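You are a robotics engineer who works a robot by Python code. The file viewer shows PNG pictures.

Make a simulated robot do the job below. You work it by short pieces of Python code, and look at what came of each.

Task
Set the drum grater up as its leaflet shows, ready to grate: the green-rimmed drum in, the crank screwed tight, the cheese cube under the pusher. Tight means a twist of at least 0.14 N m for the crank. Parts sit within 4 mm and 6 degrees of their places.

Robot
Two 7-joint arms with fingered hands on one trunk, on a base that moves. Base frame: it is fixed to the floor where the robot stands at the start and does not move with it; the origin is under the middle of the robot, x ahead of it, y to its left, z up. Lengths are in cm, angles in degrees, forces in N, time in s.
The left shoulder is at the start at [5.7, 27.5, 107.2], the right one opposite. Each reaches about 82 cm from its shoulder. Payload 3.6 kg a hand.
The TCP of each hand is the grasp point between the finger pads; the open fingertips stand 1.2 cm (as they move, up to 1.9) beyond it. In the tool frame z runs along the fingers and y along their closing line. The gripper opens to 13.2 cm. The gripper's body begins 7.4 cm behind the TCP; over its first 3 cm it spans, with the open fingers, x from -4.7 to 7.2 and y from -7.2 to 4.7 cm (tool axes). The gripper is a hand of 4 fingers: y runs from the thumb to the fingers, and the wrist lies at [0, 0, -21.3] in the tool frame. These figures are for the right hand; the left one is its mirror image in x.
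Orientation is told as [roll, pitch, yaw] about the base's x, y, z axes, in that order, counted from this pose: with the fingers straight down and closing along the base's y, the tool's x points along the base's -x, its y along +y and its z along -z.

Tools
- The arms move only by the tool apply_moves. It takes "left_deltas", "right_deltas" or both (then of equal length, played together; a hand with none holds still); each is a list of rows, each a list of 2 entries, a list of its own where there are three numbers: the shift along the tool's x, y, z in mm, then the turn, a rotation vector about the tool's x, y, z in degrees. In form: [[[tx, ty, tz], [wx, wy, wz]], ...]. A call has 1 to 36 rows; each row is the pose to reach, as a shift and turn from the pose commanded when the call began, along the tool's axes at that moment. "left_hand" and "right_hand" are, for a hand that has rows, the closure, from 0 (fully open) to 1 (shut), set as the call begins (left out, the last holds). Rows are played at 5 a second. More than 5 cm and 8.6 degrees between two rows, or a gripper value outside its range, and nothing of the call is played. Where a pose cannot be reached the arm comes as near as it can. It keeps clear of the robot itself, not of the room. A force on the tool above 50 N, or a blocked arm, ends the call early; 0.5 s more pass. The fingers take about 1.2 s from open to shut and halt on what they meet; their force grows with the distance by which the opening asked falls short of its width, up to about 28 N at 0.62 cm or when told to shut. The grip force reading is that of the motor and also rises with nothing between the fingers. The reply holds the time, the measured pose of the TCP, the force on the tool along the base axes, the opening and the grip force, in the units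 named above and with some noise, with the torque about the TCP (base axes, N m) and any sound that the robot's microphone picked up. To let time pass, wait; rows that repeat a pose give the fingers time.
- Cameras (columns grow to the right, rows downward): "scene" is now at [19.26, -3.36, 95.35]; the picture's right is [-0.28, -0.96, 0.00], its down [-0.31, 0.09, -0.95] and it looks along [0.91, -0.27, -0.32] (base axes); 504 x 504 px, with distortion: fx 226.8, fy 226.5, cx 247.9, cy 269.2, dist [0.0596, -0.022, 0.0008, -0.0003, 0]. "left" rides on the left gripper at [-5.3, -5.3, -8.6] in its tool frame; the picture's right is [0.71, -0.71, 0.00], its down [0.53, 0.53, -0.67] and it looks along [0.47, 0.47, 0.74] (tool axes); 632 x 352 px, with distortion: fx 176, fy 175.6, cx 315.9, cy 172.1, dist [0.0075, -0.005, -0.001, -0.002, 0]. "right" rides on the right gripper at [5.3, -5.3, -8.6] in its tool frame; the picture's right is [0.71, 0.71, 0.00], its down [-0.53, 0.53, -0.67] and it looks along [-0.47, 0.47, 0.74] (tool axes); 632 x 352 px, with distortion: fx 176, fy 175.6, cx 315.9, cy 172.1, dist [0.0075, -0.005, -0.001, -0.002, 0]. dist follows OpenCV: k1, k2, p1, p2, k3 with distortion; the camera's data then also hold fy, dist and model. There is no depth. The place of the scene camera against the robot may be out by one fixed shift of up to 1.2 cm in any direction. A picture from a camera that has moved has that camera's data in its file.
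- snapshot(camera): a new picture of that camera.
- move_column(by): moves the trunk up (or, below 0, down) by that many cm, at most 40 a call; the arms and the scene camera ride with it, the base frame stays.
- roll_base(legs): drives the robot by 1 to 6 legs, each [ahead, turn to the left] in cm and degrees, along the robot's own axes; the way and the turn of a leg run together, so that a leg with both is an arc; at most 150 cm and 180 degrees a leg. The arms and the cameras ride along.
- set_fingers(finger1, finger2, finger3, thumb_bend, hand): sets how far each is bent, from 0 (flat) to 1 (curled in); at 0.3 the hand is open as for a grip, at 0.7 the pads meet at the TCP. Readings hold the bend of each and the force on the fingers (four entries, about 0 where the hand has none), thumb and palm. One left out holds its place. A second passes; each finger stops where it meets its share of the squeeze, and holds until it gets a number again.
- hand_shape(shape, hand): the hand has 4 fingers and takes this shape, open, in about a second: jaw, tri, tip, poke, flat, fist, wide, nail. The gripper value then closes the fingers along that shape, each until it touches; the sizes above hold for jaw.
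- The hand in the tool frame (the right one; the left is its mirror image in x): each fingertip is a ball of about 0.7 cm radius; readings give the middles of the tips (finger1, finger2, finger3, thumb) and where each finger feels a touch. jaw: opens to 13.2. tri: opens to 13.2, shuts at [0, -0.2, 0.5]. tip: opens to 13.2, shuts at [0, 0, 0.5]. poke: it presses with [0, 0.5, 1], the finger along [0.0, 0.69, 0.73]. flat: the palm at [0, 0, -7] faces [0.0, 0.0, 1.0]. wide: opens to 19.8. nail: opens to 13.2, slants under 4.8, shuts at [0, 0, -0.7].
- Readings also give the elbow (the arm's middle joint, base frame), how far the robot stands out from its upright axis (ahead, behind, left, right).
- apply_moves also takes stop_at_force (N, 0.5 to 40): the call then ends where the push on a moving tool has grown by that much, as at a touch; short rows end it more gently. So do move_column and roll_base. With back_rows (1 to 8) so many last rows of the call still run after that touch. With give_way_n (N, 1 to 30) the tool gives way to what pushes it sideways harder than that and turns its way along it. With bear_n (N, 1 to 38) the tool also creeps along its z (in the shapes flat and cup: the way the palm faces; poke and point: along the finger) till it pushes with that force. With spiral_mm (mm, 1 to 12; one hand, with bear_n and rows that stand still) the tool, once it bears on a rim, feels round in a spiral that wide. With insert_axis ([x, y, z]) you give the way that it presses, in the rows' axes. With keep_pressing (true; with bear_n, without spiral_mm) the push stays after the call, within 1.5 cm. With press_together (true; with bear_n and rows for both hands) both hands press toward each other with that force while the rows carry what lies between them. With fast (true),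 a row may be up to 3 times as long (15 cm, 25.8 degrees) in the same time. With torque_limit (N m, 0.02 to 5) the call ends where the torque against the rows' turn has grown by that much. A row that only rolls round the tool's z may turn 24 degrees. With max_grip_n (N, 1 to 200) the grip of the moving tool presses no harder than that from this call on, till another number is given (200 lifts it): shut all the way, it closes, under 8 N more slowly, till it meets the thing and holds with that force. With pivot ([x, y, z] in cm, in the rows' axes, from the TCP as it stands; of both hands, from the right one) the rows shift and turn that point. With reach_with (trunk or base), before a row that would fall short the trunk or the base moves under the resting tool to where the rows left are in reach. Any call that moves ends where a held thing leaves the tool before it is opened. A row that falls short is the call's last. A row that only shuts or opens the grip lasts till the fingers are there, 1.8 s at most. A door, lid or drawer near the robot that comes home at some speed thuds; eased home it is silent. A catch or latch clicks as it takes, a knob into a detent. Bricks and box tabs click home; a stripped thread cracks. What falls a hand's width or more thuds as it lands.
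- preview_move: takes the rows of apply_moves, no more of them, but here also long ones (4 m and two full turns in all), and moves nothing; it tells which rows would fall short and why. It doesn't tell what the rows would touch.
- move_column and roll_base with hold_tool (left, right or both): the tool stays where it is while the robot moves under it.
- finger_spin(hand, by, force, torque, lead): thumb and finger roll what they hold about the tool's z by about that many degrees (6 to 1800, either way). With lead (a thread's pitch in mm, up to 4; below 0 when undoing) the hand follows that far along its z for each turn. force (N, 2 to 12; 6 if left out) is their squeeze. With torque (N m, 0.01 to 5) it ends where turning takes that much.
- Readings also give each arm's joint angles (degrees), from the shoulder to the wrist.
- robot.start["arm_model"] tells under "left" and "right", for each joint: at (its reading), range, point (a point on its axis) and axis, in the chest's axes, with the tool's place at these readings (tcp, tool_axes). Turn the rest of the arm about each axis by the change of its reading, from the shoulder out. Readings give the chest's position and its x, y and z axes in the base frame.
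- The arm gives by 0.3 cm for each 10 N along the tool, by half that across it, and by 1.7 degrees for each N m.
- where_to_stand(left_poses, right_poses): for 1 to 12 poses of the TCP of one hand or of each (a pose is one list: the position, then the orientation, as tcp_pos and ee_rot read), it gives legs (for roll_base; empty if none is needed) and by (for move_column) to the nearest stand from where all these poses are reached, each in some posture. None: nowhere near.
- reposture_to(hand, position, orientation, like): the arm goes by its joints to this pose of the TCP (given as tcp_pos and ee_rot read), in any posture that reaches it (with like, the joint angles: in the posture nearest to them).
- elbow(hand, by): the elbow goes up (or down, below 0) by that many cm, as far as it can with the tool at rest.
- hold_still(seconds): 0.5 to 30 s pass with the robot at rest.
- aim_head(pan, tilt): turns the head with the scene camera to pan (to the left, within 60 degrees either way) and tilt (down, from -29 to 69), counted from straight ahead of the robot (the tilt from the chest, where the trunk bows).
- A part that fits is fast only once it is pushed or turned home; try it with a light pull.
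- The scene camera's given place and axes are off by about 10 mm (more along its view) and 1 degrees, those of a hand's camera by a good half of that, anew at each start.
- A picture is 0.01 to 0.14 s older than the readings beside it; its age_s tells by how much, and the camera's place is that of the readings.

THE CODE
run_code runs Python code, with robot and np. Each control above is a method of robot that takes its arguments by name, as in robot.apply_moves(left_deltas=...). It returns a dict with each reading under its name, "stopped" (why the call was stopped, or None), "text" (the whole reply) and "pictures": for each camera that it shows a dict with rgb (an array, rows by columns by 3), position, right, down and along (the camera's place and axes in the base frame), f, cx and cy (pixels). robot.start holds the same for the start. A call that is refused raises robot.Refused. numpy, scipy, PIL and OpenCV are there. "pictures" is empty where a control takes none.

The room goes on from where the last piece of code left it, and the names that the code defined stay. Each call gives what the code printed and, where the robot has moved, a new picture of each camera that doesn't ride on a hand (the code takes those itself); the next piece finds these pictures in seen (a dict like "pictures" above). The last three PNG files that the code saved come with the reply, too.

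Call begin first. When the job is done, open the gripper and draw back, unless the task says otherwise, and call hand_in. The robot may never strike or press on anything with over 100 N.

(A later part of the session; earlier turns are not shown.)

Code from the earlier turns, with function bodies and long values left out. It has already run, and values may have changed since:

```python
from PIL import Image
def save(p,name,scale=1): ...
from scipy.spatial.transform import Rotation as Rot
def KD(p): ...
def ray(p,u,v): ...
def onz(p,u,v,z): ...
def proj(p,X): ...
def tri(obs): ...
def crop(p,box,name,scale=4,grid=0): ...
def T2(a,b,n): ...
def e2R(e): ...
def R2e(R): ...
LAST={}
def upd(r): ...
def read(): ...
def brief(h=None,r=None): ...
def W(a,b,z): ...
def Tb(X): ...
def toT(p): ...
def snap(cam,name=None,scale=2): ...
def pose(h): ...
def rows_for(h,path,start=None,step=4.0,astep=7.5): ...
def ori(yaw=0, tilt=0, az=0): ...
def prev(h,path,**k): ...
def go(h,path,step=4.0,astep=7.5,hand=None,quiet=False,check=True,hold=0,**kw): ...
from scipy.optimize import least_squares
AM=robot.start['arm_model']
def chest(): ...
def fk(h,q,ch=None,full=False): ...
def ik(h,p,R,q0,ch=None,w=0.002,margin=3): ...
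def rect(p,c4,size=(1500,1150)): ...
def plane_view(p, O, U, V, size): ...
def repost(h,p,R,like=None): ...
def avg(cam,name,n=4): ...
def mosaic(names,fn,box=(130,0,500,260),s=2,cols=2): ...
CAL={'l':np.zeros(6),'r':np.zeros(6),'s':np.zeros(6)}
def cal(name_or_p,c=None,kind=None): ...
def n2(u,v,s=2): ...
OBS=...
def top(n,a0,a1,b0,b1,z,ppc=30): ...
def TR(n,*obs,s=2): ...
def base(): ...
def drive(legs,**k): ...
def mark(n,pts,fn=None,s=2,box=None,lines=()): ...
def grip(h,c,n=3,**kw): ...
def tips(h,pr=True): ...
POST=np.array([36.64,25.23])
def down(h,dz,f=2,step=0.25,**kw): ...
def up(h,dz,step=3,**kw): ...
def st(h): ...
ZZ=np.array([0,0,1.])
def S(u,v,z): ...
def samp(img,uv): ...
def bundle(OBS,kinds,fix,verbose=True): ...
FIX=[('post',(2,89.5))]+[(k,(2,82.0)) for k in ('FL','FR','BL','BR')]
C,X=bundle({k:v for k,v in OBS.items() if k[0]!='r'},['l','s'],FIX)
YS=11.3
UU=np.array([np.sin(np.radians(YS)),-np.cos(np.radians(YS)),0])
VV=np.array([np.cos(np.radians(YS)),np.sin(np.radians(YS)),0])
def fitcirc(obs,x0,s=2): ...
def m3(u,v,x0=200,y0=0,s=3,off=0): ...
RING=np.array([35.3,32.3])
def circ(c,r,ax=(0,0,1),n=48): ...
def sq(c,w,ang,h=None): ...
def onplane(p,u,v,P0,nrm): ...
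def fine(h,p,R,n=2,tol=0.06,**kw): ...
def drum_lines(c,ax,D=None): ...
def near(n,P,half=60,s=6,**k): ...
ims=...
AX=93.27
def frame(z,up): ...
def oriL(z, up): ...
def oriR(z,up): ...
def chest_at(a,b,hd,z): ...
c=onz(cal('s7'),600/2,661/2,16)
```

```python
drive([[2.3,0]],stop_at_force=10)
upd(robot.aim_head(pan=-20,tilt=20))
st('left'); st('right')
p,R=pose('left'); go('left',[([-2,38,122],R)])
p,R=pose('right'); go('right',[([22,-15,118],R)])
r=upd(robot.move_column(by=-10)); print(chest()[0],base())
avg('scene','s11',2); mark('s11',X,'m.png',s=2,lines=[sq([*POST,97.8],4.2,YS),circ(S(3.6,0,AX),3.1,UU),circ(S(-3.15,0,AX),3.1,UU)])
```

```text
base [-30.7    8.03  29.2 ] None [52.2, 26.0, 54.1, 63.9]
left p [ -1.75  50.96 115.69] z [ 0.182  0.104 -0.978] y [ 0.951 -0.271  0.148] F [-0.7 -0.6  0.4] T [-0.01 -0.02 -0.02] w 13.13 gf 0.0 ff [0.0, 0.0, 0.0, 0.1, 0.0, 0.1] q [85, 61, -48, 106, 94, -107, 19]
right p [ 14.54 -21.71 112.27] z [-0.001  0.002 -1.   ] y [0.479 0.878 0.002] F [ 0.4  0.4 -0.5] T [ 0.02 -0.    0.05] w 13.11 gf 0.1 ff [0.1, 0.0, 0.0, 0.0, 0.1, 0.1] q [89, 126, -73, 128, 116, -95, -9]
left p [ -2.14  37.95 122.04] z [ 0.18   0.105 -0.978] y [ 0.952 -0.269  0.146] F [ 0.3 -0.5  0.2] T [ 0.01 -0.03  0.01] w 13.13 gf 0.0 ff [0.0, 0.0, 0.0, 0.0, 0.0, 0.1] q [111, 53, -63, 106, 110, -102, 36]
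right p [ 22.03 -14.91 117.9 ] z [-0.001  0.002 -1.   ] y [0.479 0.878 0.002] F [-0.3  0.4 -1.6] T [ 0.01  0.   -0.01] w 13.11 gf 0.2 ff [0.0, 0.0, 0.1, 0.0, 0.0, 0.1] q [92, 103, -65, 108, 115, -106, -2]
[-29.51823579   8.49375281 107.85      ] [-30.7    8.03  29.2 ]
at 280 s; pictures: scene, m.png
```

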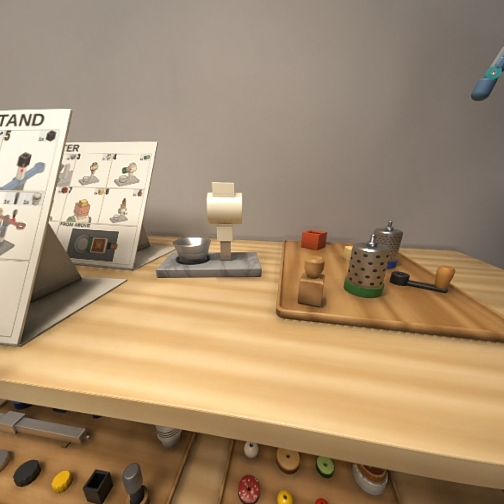

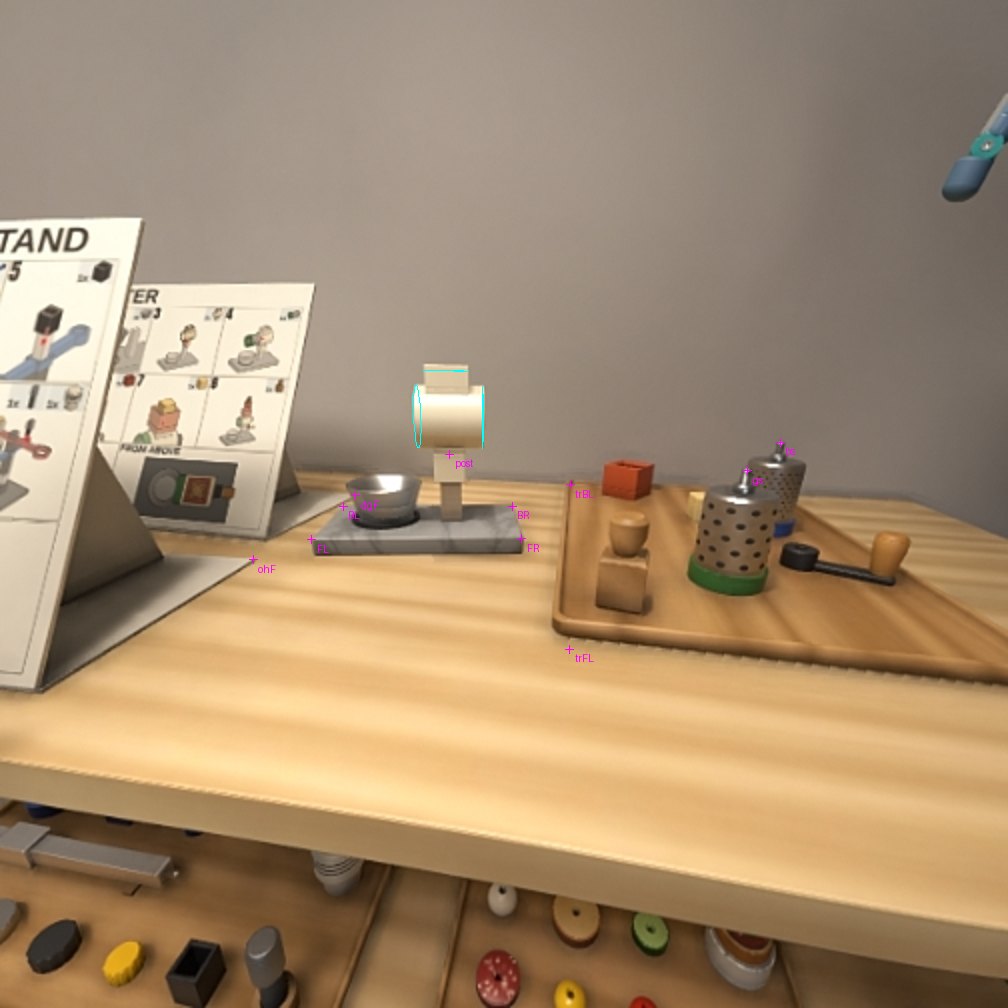

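```python
def tripts(A,B,C,n=12): return [np.array(A)+(np.array(B)-A)*i/n+(np.array(C)-A)*j/n for i in range(n+1) for j in range(n+1-i)]
def quad(O,U,V,n=20,m=20): return np.array([np.array(O)+np.array(U)*i/n+np.array(V)*j/m for i in range(n+1) for j in range(m+1)])
def cyl(c,r,z0,z1): return np.concatenate([circ([c[0],c[1],z],r,n=12) for z in np.linspace(z0,z1,5)]+[[[c[0],c[1],z1]]])
OB={'front':np.concatenate([quad([5.5,41.8,80.5],[0,44,0],[15,0,27.7],30,24),quad([6,42,80.5],[20,0,0],[0,44,0]),np.array(tripts([8,50,80.5],[24,50,80.5],[16,50,99]))]),
'drumleaf':quad([30,43.5,80.5],[0,42,0],[15.3,0,27.8],30,24),
'blue':np.concatenate([cyl([43.3,-9.7],2.7,81,88.4),[[43.3,-9.7,90.4]]]),'pusher':cyl([22,8],2.2,81,87.8),
'bowl':cyl(RING,4,85,85.9),'housing':np.concatenate([circ(S(u,0,93.1),3.1,UU,16) for u in (-3.15,-1,1,3.6)]+[sq([*POST,97.9],4.2,YS),sq([*POST,87],3,YS)]),
'green':np.concatenate([cyl([27.8,-1.2],3,81,88.4),[[27.8,-1.2,90.4]]])}
def spheres(h,q,ch=None,rad=7.3):
    p,R,pts=fk(h,q,ch,True); out=[]
    for t in np.linspace(.3,1,5): out.append(('upper',pts[1]+(pts[3]-pts[1])*t,6))
    for t in np.linspace(.1,1,9): out.append(('fore',pts[3]+(pts[5]-pts[3])*t,5.5-t*1.3))
    for z,r in ((-17,3.5),(-13,3.3),(-9.5,4.6)): out.append(('hand',p+R[:,2]*z,r))
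    sx=1 if h=='right' else -1
    out.append(('cam',p+R@[6*sx,-6,-10],2.6))
    for d in ([1,0,0],[-1,0,0],[0,1,0],[0,-1,0]):
        out.append(('tip',p+R@(np.array(d)*rad+[0,0,.5]),.8)); out.append(('knuckle',p+R@(np.array(d)*(3.3+rad*.36)+[0,0,-3.6]),1.0))
    return out
def clear(h,q,ch=None,rad=7.3,skip=()):
    res={}
    for n,c,r in spheres(h,q,ch,rad):
        for k,P in OB.items():
            if k in skip: continue
            d=np.linalg.norm(P-c,axis=1).min()-r
            if d<res.get(k,(99,))[0]: res[k]=(round(float(d),1),n)
        d=(c[2]-80.9 if c[0]>2 else np.hypot(c[0]-2,max(c[2]-80.5,0)))-r
        if d<res.get('table',(99,))[0]: res['table']=(round(float(d),1),n)
    return {k:v for k,v in res.items() if v[0]<6}
def Q(h): return np.array(LAST[h+'_joint angles'])
pL=np.array([12,31,110.]); RL=oriL([1,-0.1,0],ZZ)
for q0 in ([60,10,-20,80,110,30,20],[60,30,-40,90,100,-30,160],[60,10,-20,80,-60,-30,-160],[50,20,0,90,0,-30,90],[50,20,0,90,0,30,90]):
    q,e=ik('left',pL,RL,np.array(q0,float)); print(q,e,fk('left',q,None,True)[2][3].round(0))
    print('   ',[ (fk('left',Q('left')+(q-Q('left'))*t)[0].round(0).tolist(),clear('left',Q('left')+(q-Q('left'))*t)) for t in (.25,.5,.75,1)])
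p,R=pose('left')
prev('left',[([4,33,114],oriL([0.7,-0.1,-0.7],[0,-1,0])),(pL,RL)])
```

```text
[ 144.1   32.9 -140.2  128.7  161.    68.4  122.7] 2.18 [-21.  44. 134.]
    [([-2.0, 22.0, 106.0], {}), ([-0.0, 13.0, 103.0], {}), ([7.0, 16.0, 103.0], {}), ([12.0, 32.0, 110.0], {})]
[ 48.9  14.5 -31.5 129.1   4.3 -69.3 169. ] 0.0 [-21.  49.  88.]
    [([5.0, 35.0, 107.0], {}), ([10.0, 31.0, 104.0], {}), ([13.0, 29.0, 106.0], {}), ([12.0, 31.0, 110.0], {})]
[  60.    29.8  -43.6  129.7    3.8  -67.9 -169. ] 0.0 [-21.  55.  96.]
    [([5.0, 37.0, 107.0], {}), ([10.0, 35.0, 106.0], {'front': (5.6, 'tip')}), ([13.0, 33.0, 107.0], {'front': (4.5, 'tip')}), ([12.0, 31.0, 110.0], {})]
[ 34.7 -20.  -14.3 128.2   2.8 -71.8 126.7] 0.0 [-21.  30.  84.]
    [([5.0, 29.0, 105.0], {}), ([8.0, 21.0, 105.0], {}), ([11.0, 21.0, 109.0], {}), ([12.0, 31.0, 110.0], {})]
[ 34.7 -19.9 -14.4 128.2   2.8 -71.8 126.9] 0.0 [-21.  30.  84.]
    [([5.0, 29.0, 105.0], {}), ([8.0, 21.0, 105.0], {}), ([11.0, 21.0, 109.0], {}), ([12.0, 31.0, 110.0], {})]
every row is in reach
left fingertips at the last pose, as now bent (base frame): [[72.4, 15.9, 115.0], [72.4, 15.8, 104.8], [68.5, 6.4, 104.7], [68.5, 6.3, 115.0]]
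at 280 s; pictures: scene
```

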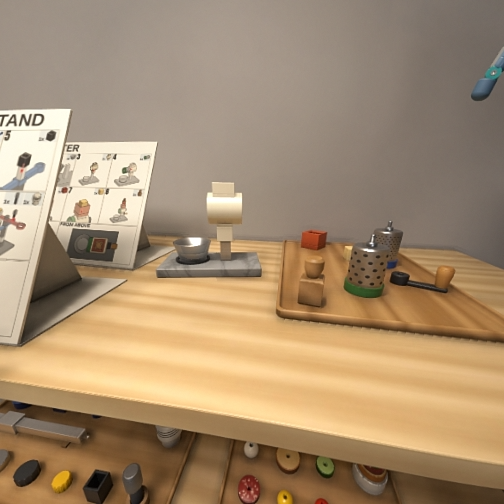

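```python
def ik_sw(h,p,R,sw,branch,ch=None):
    # elbow swivel sw: 0 = down, 90 = outward, 180 = up
    ch=ch or chest(); sgn=1 if h=='left' else -1
    sh=fk(h,AM[h]['at'],ch,True)[2][1]; wr=p-21.3*R[:,2]; d=(wr-sh); L=np.linalg.norm(d); d/=L
    dn=-ZZ+d*d[2]; dn/=np.linalg.norm(dn); out=np.cross(d,dn)*sgn
    x=(31.3**2-28.9**2+L*L)/(2*L); el=sh+d*x+np.sqrt(max(31.3**2-x*x,0))*(dn*np.cos(np.radians(sw))+out*np.sin(np.radians(sw)))
    best=None
    for q5 in (-90,90):
        q0=np.array([55,10+sw*.35,-sw*.7,60,q5,60*branch,0.])
        def f(q):
            pp,RR,pts=fk(h,q,ch,True); return np.r_[pp-p,np.degrees(Rot.from_matrix(RR@R.T).as_rotvec())*.3,0.1*(pts[3]-el)]
        s=least_squares(f,q0,max_nfev=40)
        if best is None or s.cost<best.cost: best=s
    q=best.x.copy()
    q=(q+180)%360-180
    if q[5]*branch<0: q[4]+=180;q[5]*=-1;q[6]+=180
    return ((q+180)%360-180).round(0)
zL=VV-0.17*UU
for nm,p in (('handover',np.array([23.5,28,102])),('start',S(-16.5,0,AX)),('end',S(-7.5,0,AX))):
    print(nm)
    for sw in (0,20,40,70,100,130):
        q=ik_sw('left',p,oriL(zL,ZZ),sw,1); print('  ',sw,q,fk('left',q,None,True)[2][3].round(0),clear('left',q,rad=5.2,skip=('housing','bowl')))
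```

```text
handover
   0 [ 40. -25. -27.  90. 128.  53.  -7.] [-19.  28.  86.] {}
   20 [ 49. -12. -38.  90. 136.  64.   5.] [-17.  35.  87.] {}
   40 [ 59.  -2. -49.  91. 145.  74.  17.] [-15.  40.  91.] {}
   70 [ 76.   9. -67.  91. 161.  84.  38.] [-12.  45.  99.] {}
   100 [ 95.  14. -87.  92. 179.  88.  59.] [-10.  45. 109.] {}
   130 [ 114.   11. -107.   91. -163.   85.   81.] [-10.  40. 118.] {}
start
   0 [ 53. -16.  -6.  56. 119.  25.  13.] [-15.  34.  89.] {'front': (3.7, 'fore'), 'drumleaf': (1.4, 'tip')}
   20 [ 56.  -7. -24.  56. 128.  34.  24.] [-15.  38.  90.] {'front': (3.6, 'fore'), 'drumleaf': (1.3, 'tip')}
   40 [ 61.   1. -41.  56. 137.  41.  36.] [-14.  42.  92.] {'front': (3.2, 'fore'), 'drumleaf': (1.2, 'tip')}
   70 [ 72.  10. -67.  57. 152.  50.  53.] [-13.  45.  97.] {'front': (2.6, 'fore'), 'drumleaf': (1.3, 'tip')}
   100 [ 85.  12. -92.  57. 167.  56.  70.] [-11.  45. 103.] {'front': (3.0, 'fore'), 'drumleaf': (1.4, 'tip')}
   130 [  97.    9. -116.   57. -178.   57.   88.] [ -9.  43. 108.] {'front': (3.2, 'fore'), 'drumleaf': (1.3, 'tip')}
end
   0 [ 61. -24.  -7.  41.  99.  31.  33.] [-13.  30.  93.] {}
   20 [ 64. -17. -26.  42. 116.  39.  37.] [-13.  33.  94.] {}
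   40 [ 68. -11. -44.  42. 131.  46.  44.] [-12.  35.  95.] {}
   70 [ 77.  -5. -69.  42. 152.  53.  56.] [-10.  37.  98.] {}
   100 [ 88.  -3. -93.  42. 171.  56.  69.] [ -9.  37. 103.] {}
   130 [  98.   -6. -117.   42. -169.   56.   82.] [ -8.  35. 106.] {}
at 280 s; pictures: none, as the robot has not moved
```

```python
pL=np.array([22,28,106.]); RL=oriL(zL,ZZ)
qL=ik_sw('left',pL,RL,45,1); print(Q('left'),qL)
def jpath(h,q1,q0=None,**k):
    q0=Q(h) if q0 is None else q0
    for t in np.linspace(0,1,9):
        q=q0+(q1-q0)*t; p,R,pts=fk(h,q,None,True); print(round(t,2),p.round(0),'wrist',pts[5].round(0),clear(h,q,**k))
jpath('left',qL)
```

```text
[ 103.9   48.8  -49.6  107.7  104.8 -111.4   41.1] [ 64.   1. -49.  96. 151.  81.  15.]
0.0 [ -3.  38. 112.] wrist [ -6.  36. 133.] {}
0.12 [  0.  27. 110.] wrist [ -4.  35. 129.] {}
0.25 [  2.  17. 112.] wrist [ -1.  33. 126.] {}
0.38 [  4.  11. 117.] wrist [  0.  32. 122.] {}
0.5 [  8.  10. 122.] wrist [  2.  30. 118.] {}
0.62 [ 14.  13. 125.] wrist [  2.  28. 115.] {}
0.75 [ 19.  18. 123.] wrist [  3.  26. 111.] {}
0.88 [ 22.  24. 116.] wrist [  3.  23. 108.] {}
1.0 [ 22.  28. 106.] wrist [  2.  21. 106.] {}
at 280 s; pictures: none, as the robot has not moved
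```

```python
repost('left',pL,RL,qL)
go('left',[(S(-7.5,-11,AX+3),RL)],step=3,stop_at_force=5); avg('left','l11',3)
go('left',[(S(-12,-8,AX),RL)],step=3,stop_at_force=5); avg('left','l12',3); avg('scene','s12',2)
def hl(ax=AX): return [sq([*POST,97.8],4.2,YS),circ(S(3.6,0,ax),3.1,UU),circ(S(-3.15,0,ax),3.1,UU),sq([*POST,82],2,YS)]
ims=[mark(n,X,None,s=2,box=(0,0,632,260),lines=hl()) for n in ('l11','l12')]
Image.fromarray(np.vstack(ims)).save('m.png')
```

```text
Traceback (most recent call last):
  File "code55", line 2, in <module>
    repost('left',pL,RL,qL)
    ~~~~~~^^^^^^^^^^^^^^^^^
  File "code11", line 4, in repost
    r=upd(robot.reposture_to(hand=h,position=W(*p).tolist(),orientation=R2e(RT@R).tolist(),**k)); st(h); return r
          ~~~~~~~~~~~~~~~~~~^^^^^^^^^^^^^^^^^^^^^^^^^^^^^^^^^^^^^^^^^^^^^^^^^^^^^^^^^^^^^^^^^^^
Refused: it found no way there; nothing moved
at 280 s; pictures: scene
```

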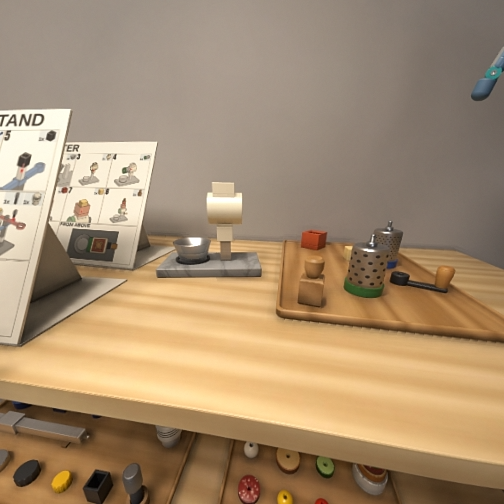

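```python
def jmove(h,q1,n=3):
    q0=Q(h)
    for i in range(1,n+1):
        q=q0+(q1-q0)*i/n; p,R=fk(h,q); repost(h,p,R,q)
jmove('left',qL,3)
go('left',[(S(-7.5,-11,AX+3),RL)],step=3,stop_at_force=5); avg('left','l11',3)
go('left',[(S(-12,-8,AX),RL)],step=3,stop_at_force=5); avg('left','l12',3); avg('scene','s12',2)
def hl(ax=AX): return [sq([*POST,97.8],4.2,YS),circ(S(3.6,0,ax),3.1,UU),circ(S(-3.15,0,ax),3.1,UU),sq([*POST,82],2,YS)]
ims=[mark(n,X,None,s=2,box=(0,0,632,260),lines=hl()) for n in ('l11','l12')]
Image.fromarray(np.vstack(ims)).save('m.png')
```

```text
left p [  3.54  12.96 115.16] z [ 0.176 -0.911 -0.374] y [ 0.845 -0.056  0.532] F [-0.1  0.1  0.2] T [ 0.01 -0.02 -0.02] w 13.13 gf 0.0 ff [0.0, 0.1, 0.0, 0.0, 0.0, 0.1] q [97, 38, -58, 105, 131, -40, 26]
Traceback (most recent call last):
  File "code56", line 6, in <module>
    jmove('left',qL,3)
    ~~~~~^^^^^^^^^^^^^
  File "code56", line 5, in jmove
    q=q0+(q1-q0)*i/n; p,R=fk(h,q); repost(h,p,R,q)
                                   ~~~~~~^^^^^^^^^
  File "code11", line 4, in repost
    r=upd(robot.reposture_to(hand=h,position=W(*p).tolist(),orientation=R2e(RT@R).tolist(),**k)); st(h); return r
          ~~~~~~~~~~~~~~~~~~^^^^^^^^^^^^^^^^^^^^^^^^^^^^^^^^^^^^^^^^^^^^^^^^^^^^^^^^^^^^^^^^^^^
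Refused: it found no way there; nothing moved
at 283 s; pictures: scene
```

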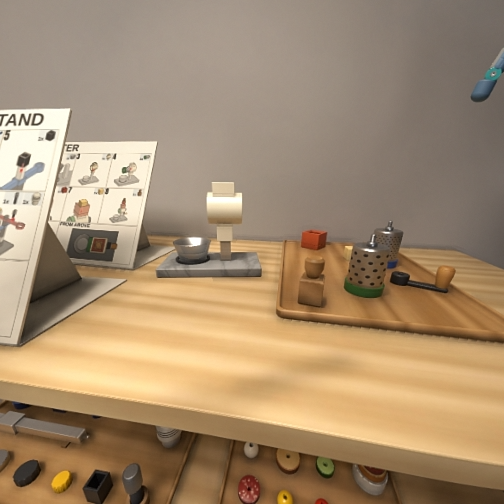

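```python
def tryq(h,q):
    q=np.array(q,float); p,R=fk(h,q); print('try',q,p.round(0),clear(h,q))
    try: repost(h,p,R,q); return True
    except robot.Refused as e: print('  refused',e); return False
for q in ([92,30,-56,85,131,25,24],[92,35,-58,90,131,45,26],[95,30,-58,80,131,-15,26]):
    if tryq('left',q): break
```

```text
try [ 92.  30. -56.  85. 131.  25.  24.] [ 23.  28. 133.] {}
left p [ 23.33  28.23 132.62] z [ 0.742 -0.348  0.573] y [0.253 0.937 0.242] F [-0.2 -0.5 -0.1] T [-0.04  0.03 -0.03] w 13.13 gf 0.0 ff [0.0, 0.0, 0.0, 0.0, 0.1, 0.0] q [111, 37, -84, 86, 132, 41, 48]
at 285 s; pictures: scene
```

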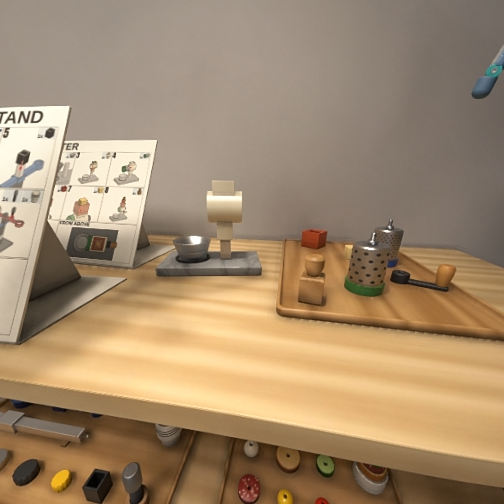

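```python
RL0=oriL([1,0.1,0],ZZ)
go('left',[([27,30,114],oriL([1,0.0,0.25],ZZ))])
r=upd(robot.elbow(hand='left',by=-15)); st('left'); print(Tb(LAST['left_elbow']))
go('left',[([25,30,106],RL0)]); print(Tb(LAST['left_elbow']),clear('left',Q('left')))
```

```text
left p [ 26.9   30.03 113.95] z [ 0.97  -0.004  0.242] y [ 0.175  0.705 -0.688] F [ 0.8 -0.6 -0.1] T [0.   0.03 0.  ] w 13.13 gf 0.0 ff [0.0, 0.0, 0.0, 0.0, 0.0, 0.0] q [92, 28, -76, 93, 163, 57, 59]
left p [ 26.84  30.04 114.02] z [ 0.971 -0.003  0.24 ] y [ 0.171  0.709 -0.685] F [-0.   0.8  0.1] T [0.02 0.01 0.  ] w 13.13 gf 0.0 ff [0.0, 0.0, 0.0, 0.0, 0.0, 0.0] q [67, 10, -41, 92, 160, 45, 16]
[-13.55795701  46.62420784  95.74      ]
left p [ 25.31  30.11 106.01] z [0.995 0.101 0.005] y [-0.068  0.7   -0.711] F [-0.2  0.8  0.3] T [ 0.   -0.01 -0.03] w 13.13 gf 0.1 ff [0.0, 0.1, 0.1, 0.0, 0.0, 0.1] q [59, 5, -39, 96, 164, 58, 4]
[-14.9196273   43.69564949  91.56      ] {}
at 289 s; pictures: scene
```

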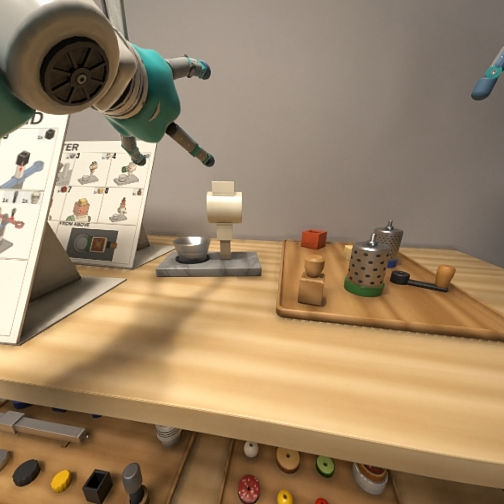

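```python
go('left',[(S(-7.5,-9,AX+4),RL)],step=3,stop_at_force=5); avg('left','l11',3); print(Tb(LAST['left_elbow']),clear('left',Q('left')))
go('left',[(S(-11,-7,AX),RL)],step=3,stop_at_force=5); avg('left','l12',3); avg('scene','s12',2); print(Tb(LAST['left_elbow']),clear('left',Q('left')))
def hl(ax=AX): return [sq([*POST,97.8],4.2,YS),circ(S(3.6,0,ax),3.1,UU),circ(S(-3.15,0,ax),3.1,UU),sq([*POST,82],2,YS)]
ims=[mark(n,X,None,s=2,box=(0,0,632,260),lines=hl()) for n in ('l11','l12')]
Image.fromarray(np.vstack(ims)).save('m.png')
```

```text
left p [26.25 30.29 97.22] z [ 0.935  0.354 -0.004] y [-0.253  0.662 -0.706] F [ 0.3  0.5 -0.3] T [-0.02  0.01  0.03] w 13.13 gf 0.1 ff [0.0, 0.0, 0.0, 0.0, 0.0, 0.0] q [52, -5, -43, 83, 138, 62, 17]
[-16.25829571  38.5804108   88.02      ] {'housing': (4.2, 'tip')}
left p [27.72 34.79 93.38] z [0.933 0.359 0.002] y [-0.252  0.661 -0.707] F [ 0.1  1.  -0.5] T [-0.03 -0.01  0.  ] w 13.13 gf 0.0 ff [0.0, 0.0, 0.0, 0.0, 0.0, 0.0] q [50, -1, -42, 78, 136, 54, 23]
[-17.48047009  40.20656878  87.43      ] {'bowl': (2.3, 'tip'), 'housing': (4.4, 'tip')}
at 296 s; pictures: scene, m.png
```

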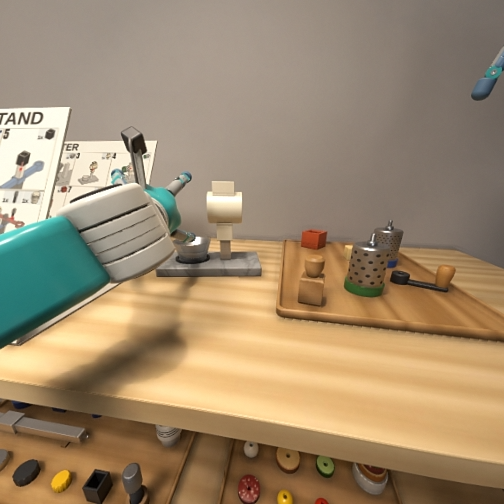

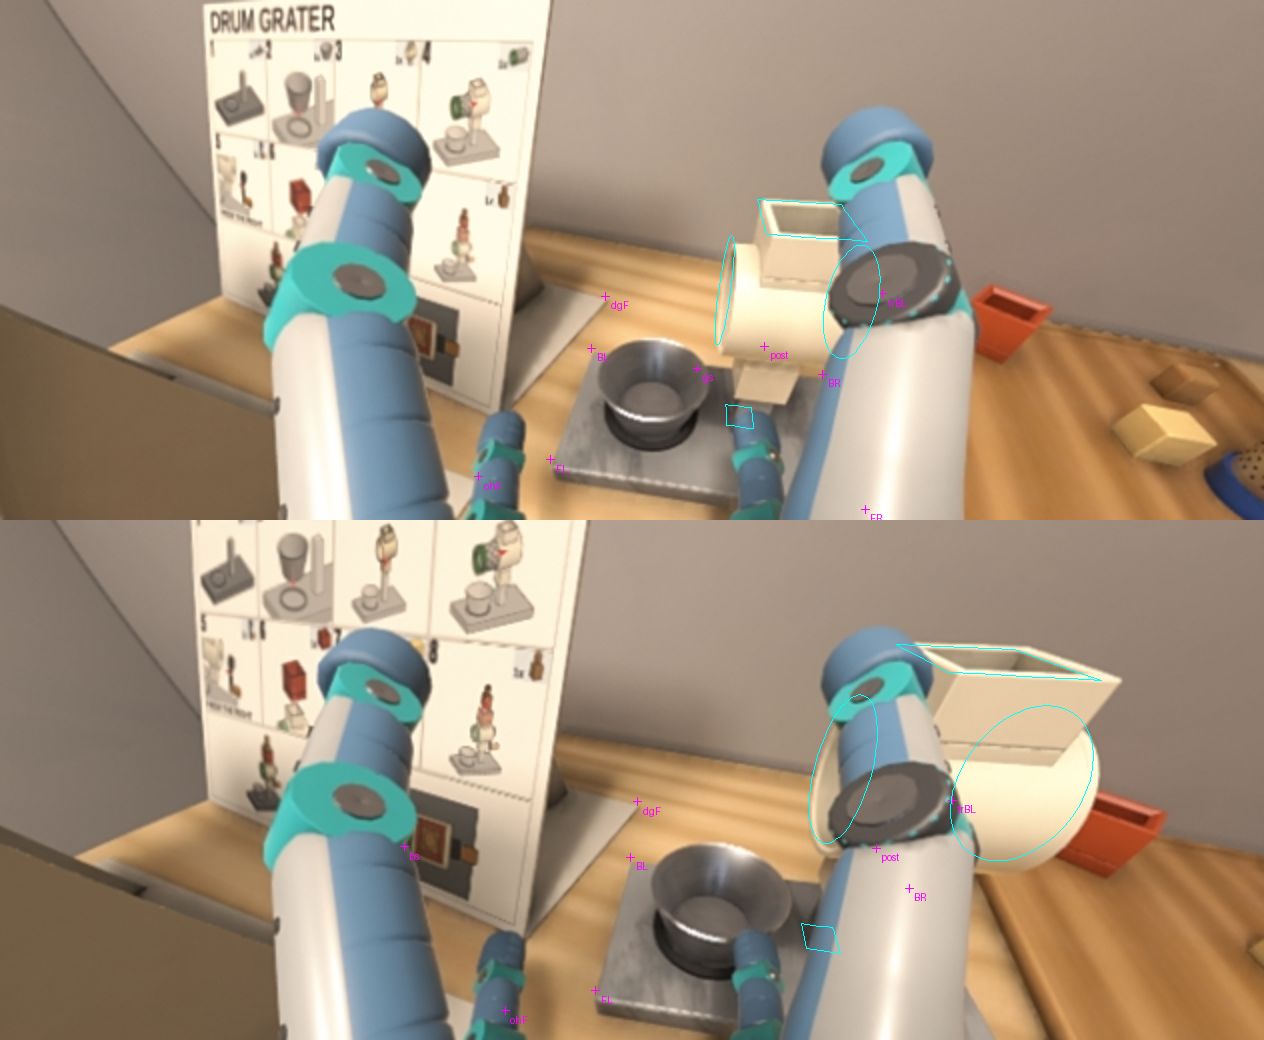

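```python
go('left',[(S(-4,-9,AX+1),RL),(S(-1.5,-7,AX+1),RL)],step=3,stop_at_force=5); avg('left','l13',3)
go('left',[(S(-3,-9,AX+3),RL),(S(-3.5,-5,AX+9.5),oriL([0.8,-0.25,-0.55],ZZ))],step=3,stop_at_force=5); avg('left','l14',3); print(clear('left',Q('left')))
go('left',[([22,31,106],oriL([1,0.2,-0.1],ZZ))],step=3)
Rr=oriR([0.3,0.65,-0.7],ZZ)
print(Q('right'), ik('right',S(5,0,101),Rr,Q('right')))
ims=[mark(n,X,None,s=3,box=(160,0,480,260),lines=hl()) for n in ('l13','l14')]
Image.fromarray(np.hstack(ims)).save('m.png')
```

```text
left p [29.31 25.5  94.41] z [0.933 0.359 0.002] y [-0.252  0.661 -0.707] F [-0.6 -0.6 -0.3] T [0.02 0.01 0.04] w 13.13 gf 0.0 ff [0.0, 0.0, 0.1, 0.1, 0.1, 0.0] q [64, -8, -56, 65, 140, 65, 36]
left hand would fall short: row 4, 5, 6, 7, 8 (row 4: the arm would meet the robot's body; short by 0.3 cm and 2.0 degrees; another posture of the arm reaches the last pose; with reach_with the robot looks for a place from which the rows are in reach)
left fingertips at the last pose, as now bent (base frame): [[92.9, 5.0, 106.5], [88.2, 8.2, 97.9], [82.5, -0.3, 98.0], [87.1, -3.5, 106.6]]
Traceback (most recent call last):
  File "code60", line 3, in <module>
    go('left',[(S(-3,-9,AX+3),RL),(S(-3.5,-5,AX+9.5),oriL([0.8,-0.25,-0.55],ZZ))],step=3,stop_at_force=5); avg('left','l14',3); print(clear('left',Q('left')))
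    ~~^^^^^^^^^^^^^^^^^^^^^^^^^^^^^^^^^^^^^^^^^^^^^^^^^^^^^^^^^^^^^^^^^^^^^^^^^^^^^^^^^^^^^^^^^^^^^^^^^^^
  File "code7", line 9, in go
    print(t); raise Exception('short')
              ^^^^^^^^^^^^^^^^^^^^^^^^
Exception: short
at 301 s; pictures: scene
```

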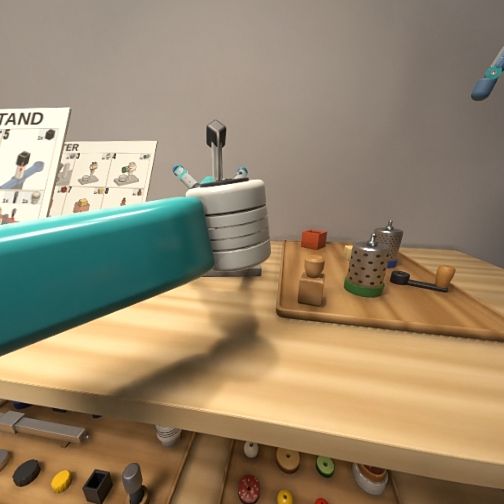

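```python
go('left',[(S(-6,-8,AX+2),RL),(S(-6.5,-6.5,AX+8),oriL([0.87,-0.2,-0.3],ZZ))],step=3,stop_at_force=5); avg('left','l14',3); print(clear('left',Q('left')))
go('left',[([26,33,104],oriL([1,0.2,-0.1],ZZ))],step=3)
ims=[mark(n,X,None,s=3,box=(160,0,480,260),lines=hl()) for n in ('l13','l14')]
Image.fromarray(np.hstack(ims)).save('m.png')
```

```text
left hand would fall short: row 6, 7, 8 (row 6: joint 5 at its end (1 is at the shoulder); short by 1.2 cm and 8.0 degrees; another posture of the arm reaches the last pose; with reach_with the robot looks for a place from which the rows are in reach)
left fingertips at the last pose, as now bent (base frame): [[90.5, 9.1, 105.7], [87.6, 10.8, 96.0], [82.5, 1.9, 96.0], [85.4, 0.2, 105.7]]
Traceback (most recent call last):
  File "code61", line 2, in <module>
    go('left',[(S(-6,-8,AX+2),RL),(S(-6.5,-6.5,AX+8),oriL([0.87,-0.2,-0.3],ZZ))],step=3,stop_at_force=5); avg('left','l14',3); print(clear('left',Q('left')))
    ~~^^^^^^^^^^^^^^^^^^^^^^^^^^^^^^^^^^^^^^^^^^^^^^^^^^^^^^^^^^^^^^^^^^^^^^^^^^^^^^^^^^^^^^^^^^^^^^^^^^
  File "code7", line 9, in go
    print(t); raise Exception('short')
              ^^^^^^^^^^^^^^^^^^^^^^^^
Exception: short
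at 301 s; pictures: scene
```

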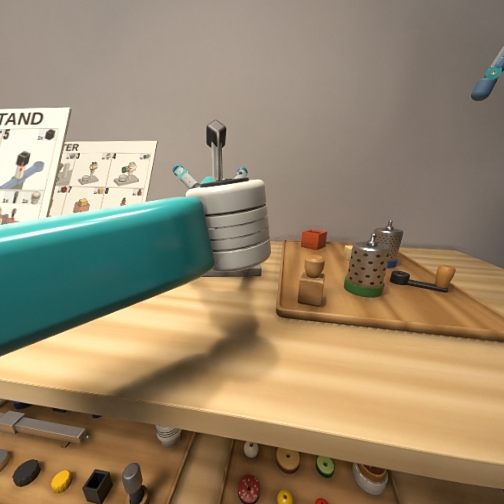

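```python
go('left',[(S(-6,-8,AX+2),RL),(S(-6,-4,AX+11),RL)],step=3,stop_at_force=5); avg('left','l14',3)
go('left',[([26,35,106],oriL([1,0.25,0],ZZ))],step=3); print(clear('left',Q('left')))
go('right',[([28,0,112],ori(0,0)),(S(3,0,104),ori(YS+45,22,75))],step=3); avg('right','r25',3)
go('right',[(S(1,-1,104),ori(YS-45,20,50))],step=3); avg('right','r26',3)
ims=[mark(n,X,None,s=3,box=(200,0,440,260),lines=hl()) for n in ('l13','l14','r25','r26')]
Image.fromarray(np.vstack([np.hstack(ims[:2]),np.hstack(ims[2:])])).save('m.png')
```

```text
left p [ 31.75  30.36 103.95] z [ 0.934  0.358 -0.   ] y [-0.253  0.66  -0.707] F [ 0.7 -0.5  0.2] T [ 0.01 -0.01 -0.03] w 13.13 gf 0.0 ff [0.0, 0.1, 0.0, 0.0, 0.0, 0.0] q [70, -4, -43, 69, 149, 62, 22]
left p [ 25.82  35.04 106.09] z [ 0.97   0.243 -0.005] y [-0.176  0.686 -0.706] F [ 0.3 -0.1  0.5] T [-0.02  0.    0.  ] w 13.13 gf 0.1 ff [0.0, 0.1, 0.1, 0.1, 0.0, 0.0] q [61, 9, -40, 94, 161, 63, 9]
{'front': (3.4, 'knuckle')}
right p [ 37.45  22.27 103.87] z [ 0.1    0.36  -0.928] y [-0.839  0.532  0.116] F [-0.1 -0.3  0. ] T [ 0.01  0.02 -0.05] w 13.11 gf 0.1 ff [0.0, 0.0, 0.1, 0.1, 0.0, 0.1] q [98, 43, -66, 50, 98, -84, -88]
right p [ 35.6   23.93 104.22] z [ 0.217  0.26  -0.941] y [0.519 0.785 0.337] F [1.  0.2 0.5] T [ 0.    0.   -0.01] w 13.11 gf 0.0 ff [0.0, 0.1, 0.1, 0.0, 0.0, 0.1] q [101, 42, -72, 56, 93, -82, 10]
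at 315 s; pictures: scene, m.png
```

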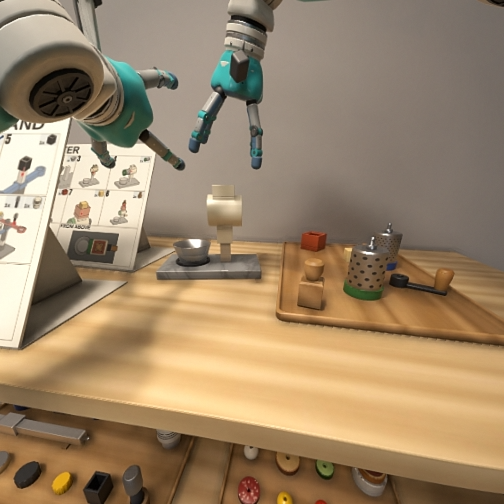

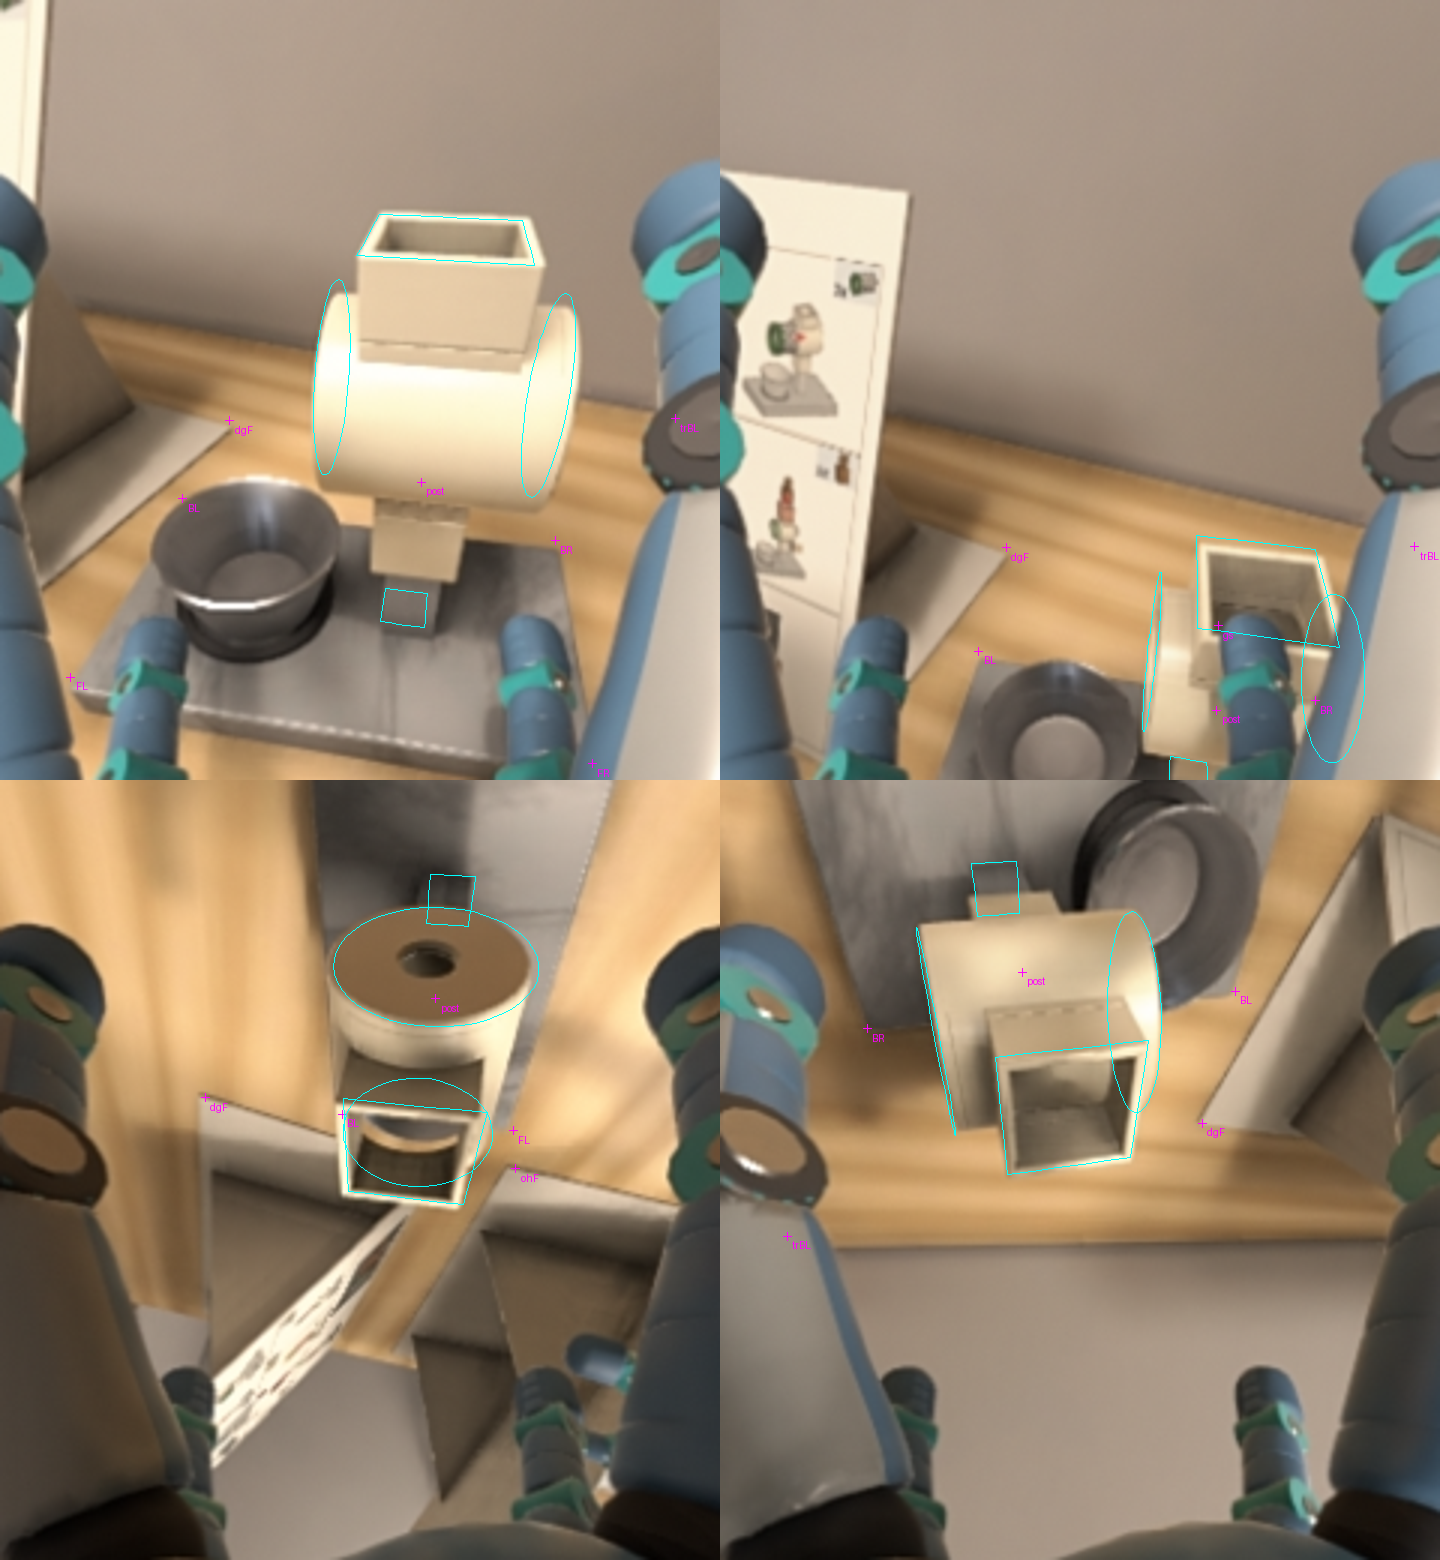

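```python
def c3(u,v,ox=0,oy=0,x0=200,y0=0,s=3): return m3(u,v-oy,x0,y0,s,ox)
OBS['l11']=dict(FL=(554,466),BL=(591,353),dgF=(606,301),cBL=(760,199),cFL=(767,237))
OBS['l12']=dict(FL=(598,478),BL=(631,342),dgF=(639,287),cFL=(955,154),cFR=(1121,161),cBR=(1033,128))
OBS['l13']=dict(cBL=c3(381,211),cBR=c3(530,217),cFR=c3(545,265),cFL=c3(358,257),FL=c3(73,690),BR=c3(559,547),dgF=c3(232,427))
OBS['l14']=dict(cBL=c3(1197,544,720),cBR=c3(1316,555,720),BL=c3(980,660,720),dgF=c3(1008,553,720))
OBS['r25']=dict(cBR=c3(338,1104,0,780),cFR=c3(487,1116,0,780),cFL=c3(460,1211,0,780),cBL=c3(342,1197,0,780),dgF=c3(199,1093,0,780),ohF=c3(508,1164,0,780))
OBS['r26']=dict(cFR=c3(995,1057,720,780),cFL=c3(1148,1042,720,780),cBL=c3(1134,1160,720,780),cBR=c3(1008,1176,720,780),dgF=c3(1201,1125,720,780))
OBS['r22']=dict(cFR=c3(287,1010,0,720,y0=10),cFL=c3(453,1011,0,720,y0=10),cBL=c3(438,1148,0,720,y0=10),cBR=c3(299,1150,0,720,y0=10),FR=c3(188,776,0,720,y0=10),FL=c3(672,773,0,720,y0=10),dgF=c3(554,1166,0,720,y0=10))
OBS['r21']=dict(cBR=c3(1005,278,720,0,y0=10),cFR=c3(1175,277,720,0,y0=10),cFL=c3(1158,417,720,0,y0=10),cBL=c3(1019,417,720,0,y0=10),dgF=c3(840,420,720,0,y0=10),ohF=c3(1169,461,720,0,y0=10))
OBS['r23']=dict(cFL=c3(1009,1059,720,720,y0=10),cBL=c3(1158,1059,720,720,y0=10),cBR=c3(1146,1174,720,720,y0=10),cFR=c3(1021,1174,720,720,y0=10))
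def stand(n):
    k=int(n[1:])
    if n[0]=='l': return 0 if k<=10 else 2
    if n[0]=='r': return 1 if k<=24 else 2
    return 0 if k<=6 else 2
def bundle2(OBS,kinds,fix):
    names=sorted({k for o in OBS.values() for k in o})
    X0=[tri([(cal(n),*n2(*o[k])) for n,o in OBS.items() if k in o])[0] for k in names]
    nk=6*len(kinds); c0=np.r_[POST,0]
    def f(x,det=False):
        C=dict(CAL)
        for i,k in enumerate(kinds): C[k]=x[6*i:6*i+6]
        sh=[x[nk:nk+3],x[nk+3:nk+6],np.zeros(3)]
        X=dict(zip(names,x[nk+6:].reshape(-1,3))); r=[]; D={}
        for n,o in OBS.items():
            s=sh[stand(n)]; P=np.array([X[k] for k in o]); P=Rot.from_euler('z',s[2],degrees=True).apply(P-c0)+c0+[s[0],s[1],0]
            e=proj(cal(n,C[n[0]]),P)-np.array([n2(*o[k]) for k in o]); r+=list(e.ravel()); D[n]=dict(zip(o,np.linalg.norm(e,axis=1).round(1).tolist()))
        for k in kinds: r+=list(C[k]*(0.5 if k=='s' else 1.0))
        r+=list(x[nk:nk+6]*1.5)
        for k,(i,v) in fix:
            if k in X: r.append((X[k][i]-v)*30)
        return (C,X,D,sh) if det else np.array(r)
    s=least_squares(f,np.r_[np.concatenate([CAL[k] for k in kinds]),np.zeros(6),np.ravel(X0)],loss='soft_l1')
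    C,X,D,sh=f(s.x,True)
    for k in kinds: print(k,C[k].round(2))
    print('shifts',np.round(sh,2)); print({k:X[k].round(2).tolist() for k in X}); print(D)
    return C,X
C,X2=bundle2({k:v for k,v in OBS.items()},['l','r','s'],FIX)
```

```text
l [ 0.12 -0.09  0.37 -0.12 -0.08 -0.26]
r [-0.44  0.47 -0.37 -0.4  -0.23 -0.21]
s [ 0.72 -0.03  1.11 -0.41  0.77 -0.46]
shifts [[-0.12 -0.02 -0.14]
 [ 0.08  0.01 -0.24]
 [ 0.    0.    0.  ]]
{'BL': [39.57, 39.37, 81.99], 'BR': [43.78, 19.19, 82.0], 'FL': [28.23, 36.91, 81.97], 'FR': [32.48, 16.79, 81.99], 'bs': [43.66, -9.77, 90.44], 'cBL': [38.28, 27.77, 97.88], 'cBR': [39.15, 23.57, 97.9], 'cFL': [34.12, 26.92, 97.79], 'cFR': [34.95, 22.71, 97.85], 'dgF': [50.16, 42.78, 80.12], 'gs': [28.02, -1.41, 90.35], 'ohF': [25.97, 41.82, 80.26], 'post': [36.7, 25.18, 89.48], 'trBL': [61.84, 11.88, 80.52], 'trFL': [16.96, 11.9, 79.73]}
{'l5': {'FL': 2.3, 'FR': 2.4, 'BR': 0.5, 'BL': 0.4, 'dgF': 0.8, 'ohF': 0.3, 'post': 1.4, 'gs': 0.1, 'bs': 0.0, 'trBL': 0.9}, 'l6': {'FR': 1.1, 'BR': 0.6, 'BL': 1.6, 'FL': 2.4, 'dgF': 0.1, 'post': 1.5}, 'l7': {'BR': 0.7, 'BL': 0.3, 'FL': 0.4, 'dgF': 0.6, 'ohF': 0.2, 'post': 0.3}, 'l8': {'BL': 0.9, 'FL': 0.6, 'ohF': 0.6, 'post': 0.6, 'trFL': 0.4}, 'l9': {'BL': 0.6, 'FR': 0.8, 'BR': 0.2, 'dgF': 0.8, 'trBL': 0.8}, 'l10': {'FL': 3.5, 'FR': 0.7, 'BR': 1.2, 'ohF': 0.9, 'post': 0.4, 'trFL': 0.7, 'trBL': 0.8}, 's3': {'FL': 1.2, 'FR': 1.7, 'BL': 0.4, 'BR': 0.9, 'dgF': 1.2, 'ohF': 1.0, 'post': 0.8, 'gs': 0.2}, 's4': {'FL': 0.5, 'FR': 1.1, 'BL': 0.8, 'BR': 1.0, 'dgF': 0.8, 'ohF': 0.3, 'post': 0.5, 'gs': 0.5, 'bs': 0.2}, 's5': {'FL': 1.5, 'FR': 0.6, 'BL': 0.7, 'BR': 1.5, 'dgF': 0.4, 'ohF': 0.7, 'post': 0.5}, 'r1': {'FR': 2.0, 'BR': 0.7, 'BL': 0.7, 'FL': 0.4, 'dgF': 0.4, 'ohF': 0.2, 'post': 0.9}, 'r2': {'FL': 1.8, 'FR':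 0.9, 'BR': 0.4, 'BL': 1.2, 'post': 1.0, 'gs': 0.2, 'bs': 0.2}, 'r3': {'FR': 1.2, 'BR': 1.3, 'post': 1.1, 'gs': 0.5}, 'r4': {'FR': 0.9, 'BL': 1.4, 'FL': 1.2, 'ohF': 0.4, 'post': 0.8}, 'r5': {'BR': 1.6, 'FR': 1.1, 'FL': 0.9, 'post': 0.3, 'gs': 0.2}, 'r6': {'BL': 1.0, 'FL': 0.6, 'dgF': 0.5, 'post': 1.0}, 'l11': {'FL': 1.3, 'BL': 1.1, 'dgF': 0.8, 'cBL': 0.3, 'cFL': 0.8}, 'l12': {'FL': 0.9, 'BL': 0.9, 'dgF': 0.9, 'cFL': 1.1, 'cFR': 0.3, 'cBR': 3.1}, 'l13': {'cBL': 0.8, 'cBR': 0.4, 'cFR': 0.5, 'cFL': 0.9, 'FL': 2.1, 'BR': 1.4, 'dgF': 0.6}, 'l14': {'cBL': 1.6, 'cBR': 2.1, 'BL': 1.0, 'dgF': 0.5}, 'r25': {'cBR': 1.4, 'cFR': 0.6, 'cFL': 2.0, 'cBL': 1.9, 'dgF': 1.5, 'ohF': 1.4}, 'r26': {'cFR': 0.2, 'cFL': 0.6, 'cBL': 0.8, 'cBR': 0.5, 'dgF': 1.1}, 'r22': {'cFR': 1.2, 'cFL': 1.4, 'cBL': 1.1, 'cBR': 0.6, 'FR': 1.2, 'FL': 0.7, 'dgF': 0.7}, 'r21': {'cBR': 0.4, 'cFR': 0.2, 'cFL': 1.1, 'cBL': 0.5, 'dgF': 1.3, 'ohF': 0.3}, 'r23': {'cFL': 0.7, 'cBL': 1.1, 'cBR': 1.3, 'cFR': 0.9}}
at 315 s; pictures: none, as the robot has not moved
```

```python
CAL.update(C); X=X2
def Sinv(P): d=np.array(P)-np.r_[POST,0]; return np.array([d@UU,d@VV,P[2]])
h=TR('hole',('r25',*c3(427,959,0,780)),('r21',*c3(1082,166,720,0,y0=10)),('r20',*c3(278,222,0,0,y0=10))); print(Sinv(h))
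def raydist(n,uv,P0,ax):
    o,d=ray(cal(n),*n2(*uv)); nn=np.cross(d,ax); nn/=np.linalg.norm(nn); return (o-P0)@nn
sil=[('l13',c3(345,293)),('l13',c3(560,306)),('l13',c3(340,493)),('l13',c3(520,511)),('l11',(748,245)),('l11',(740,358)),('r26',c3(940,923,720,780)),('r26',c3(1100,912,720,780)),('r22',c3(280,911,0,720,y0=10)),('r22',c3(450,911,0,720,y0=10))]
o=least_squares(lambda x:[abs(raydist(n,uv,S(0,0,x[0]),UU))-x[1] for n,uv in sil],[93,3.1]); print(o.x.round(2),o.fun.round(2))
AX=o.x[0]
def hl(ax=None): 
    ax=ax or AX
    return [sq([*POST,97.85],4.25,YS),circ(S(3.65,0,ax),3.13,UU),circ(S(3.65,0,ax),0.9,UU),circ(S(-3.15,0,ax),3.13,UU),sq([*POST,82],2,YS)]
ims=[mark(n,{},None,s=3,box=(200,0,440,260),lines=hl()) for n in ('l13','r23','r25','r26')]
Image.fromarray(np.vstack([np.hstack(ims[:2]),np.hstack(ims[2:])])).save('m.png')
```

```text
hole [37.53 21.77 92.81] [0.1, 0.05, 0.11]
[ 3.56563515  0.19584173 92.81352057]
[92.89  3.13] [ 0.    0.04  0.05 -0.04 -0.02  0.09 -0.08 -0.07  0.02  0.01]
at 315 s; pictures: m.png
```

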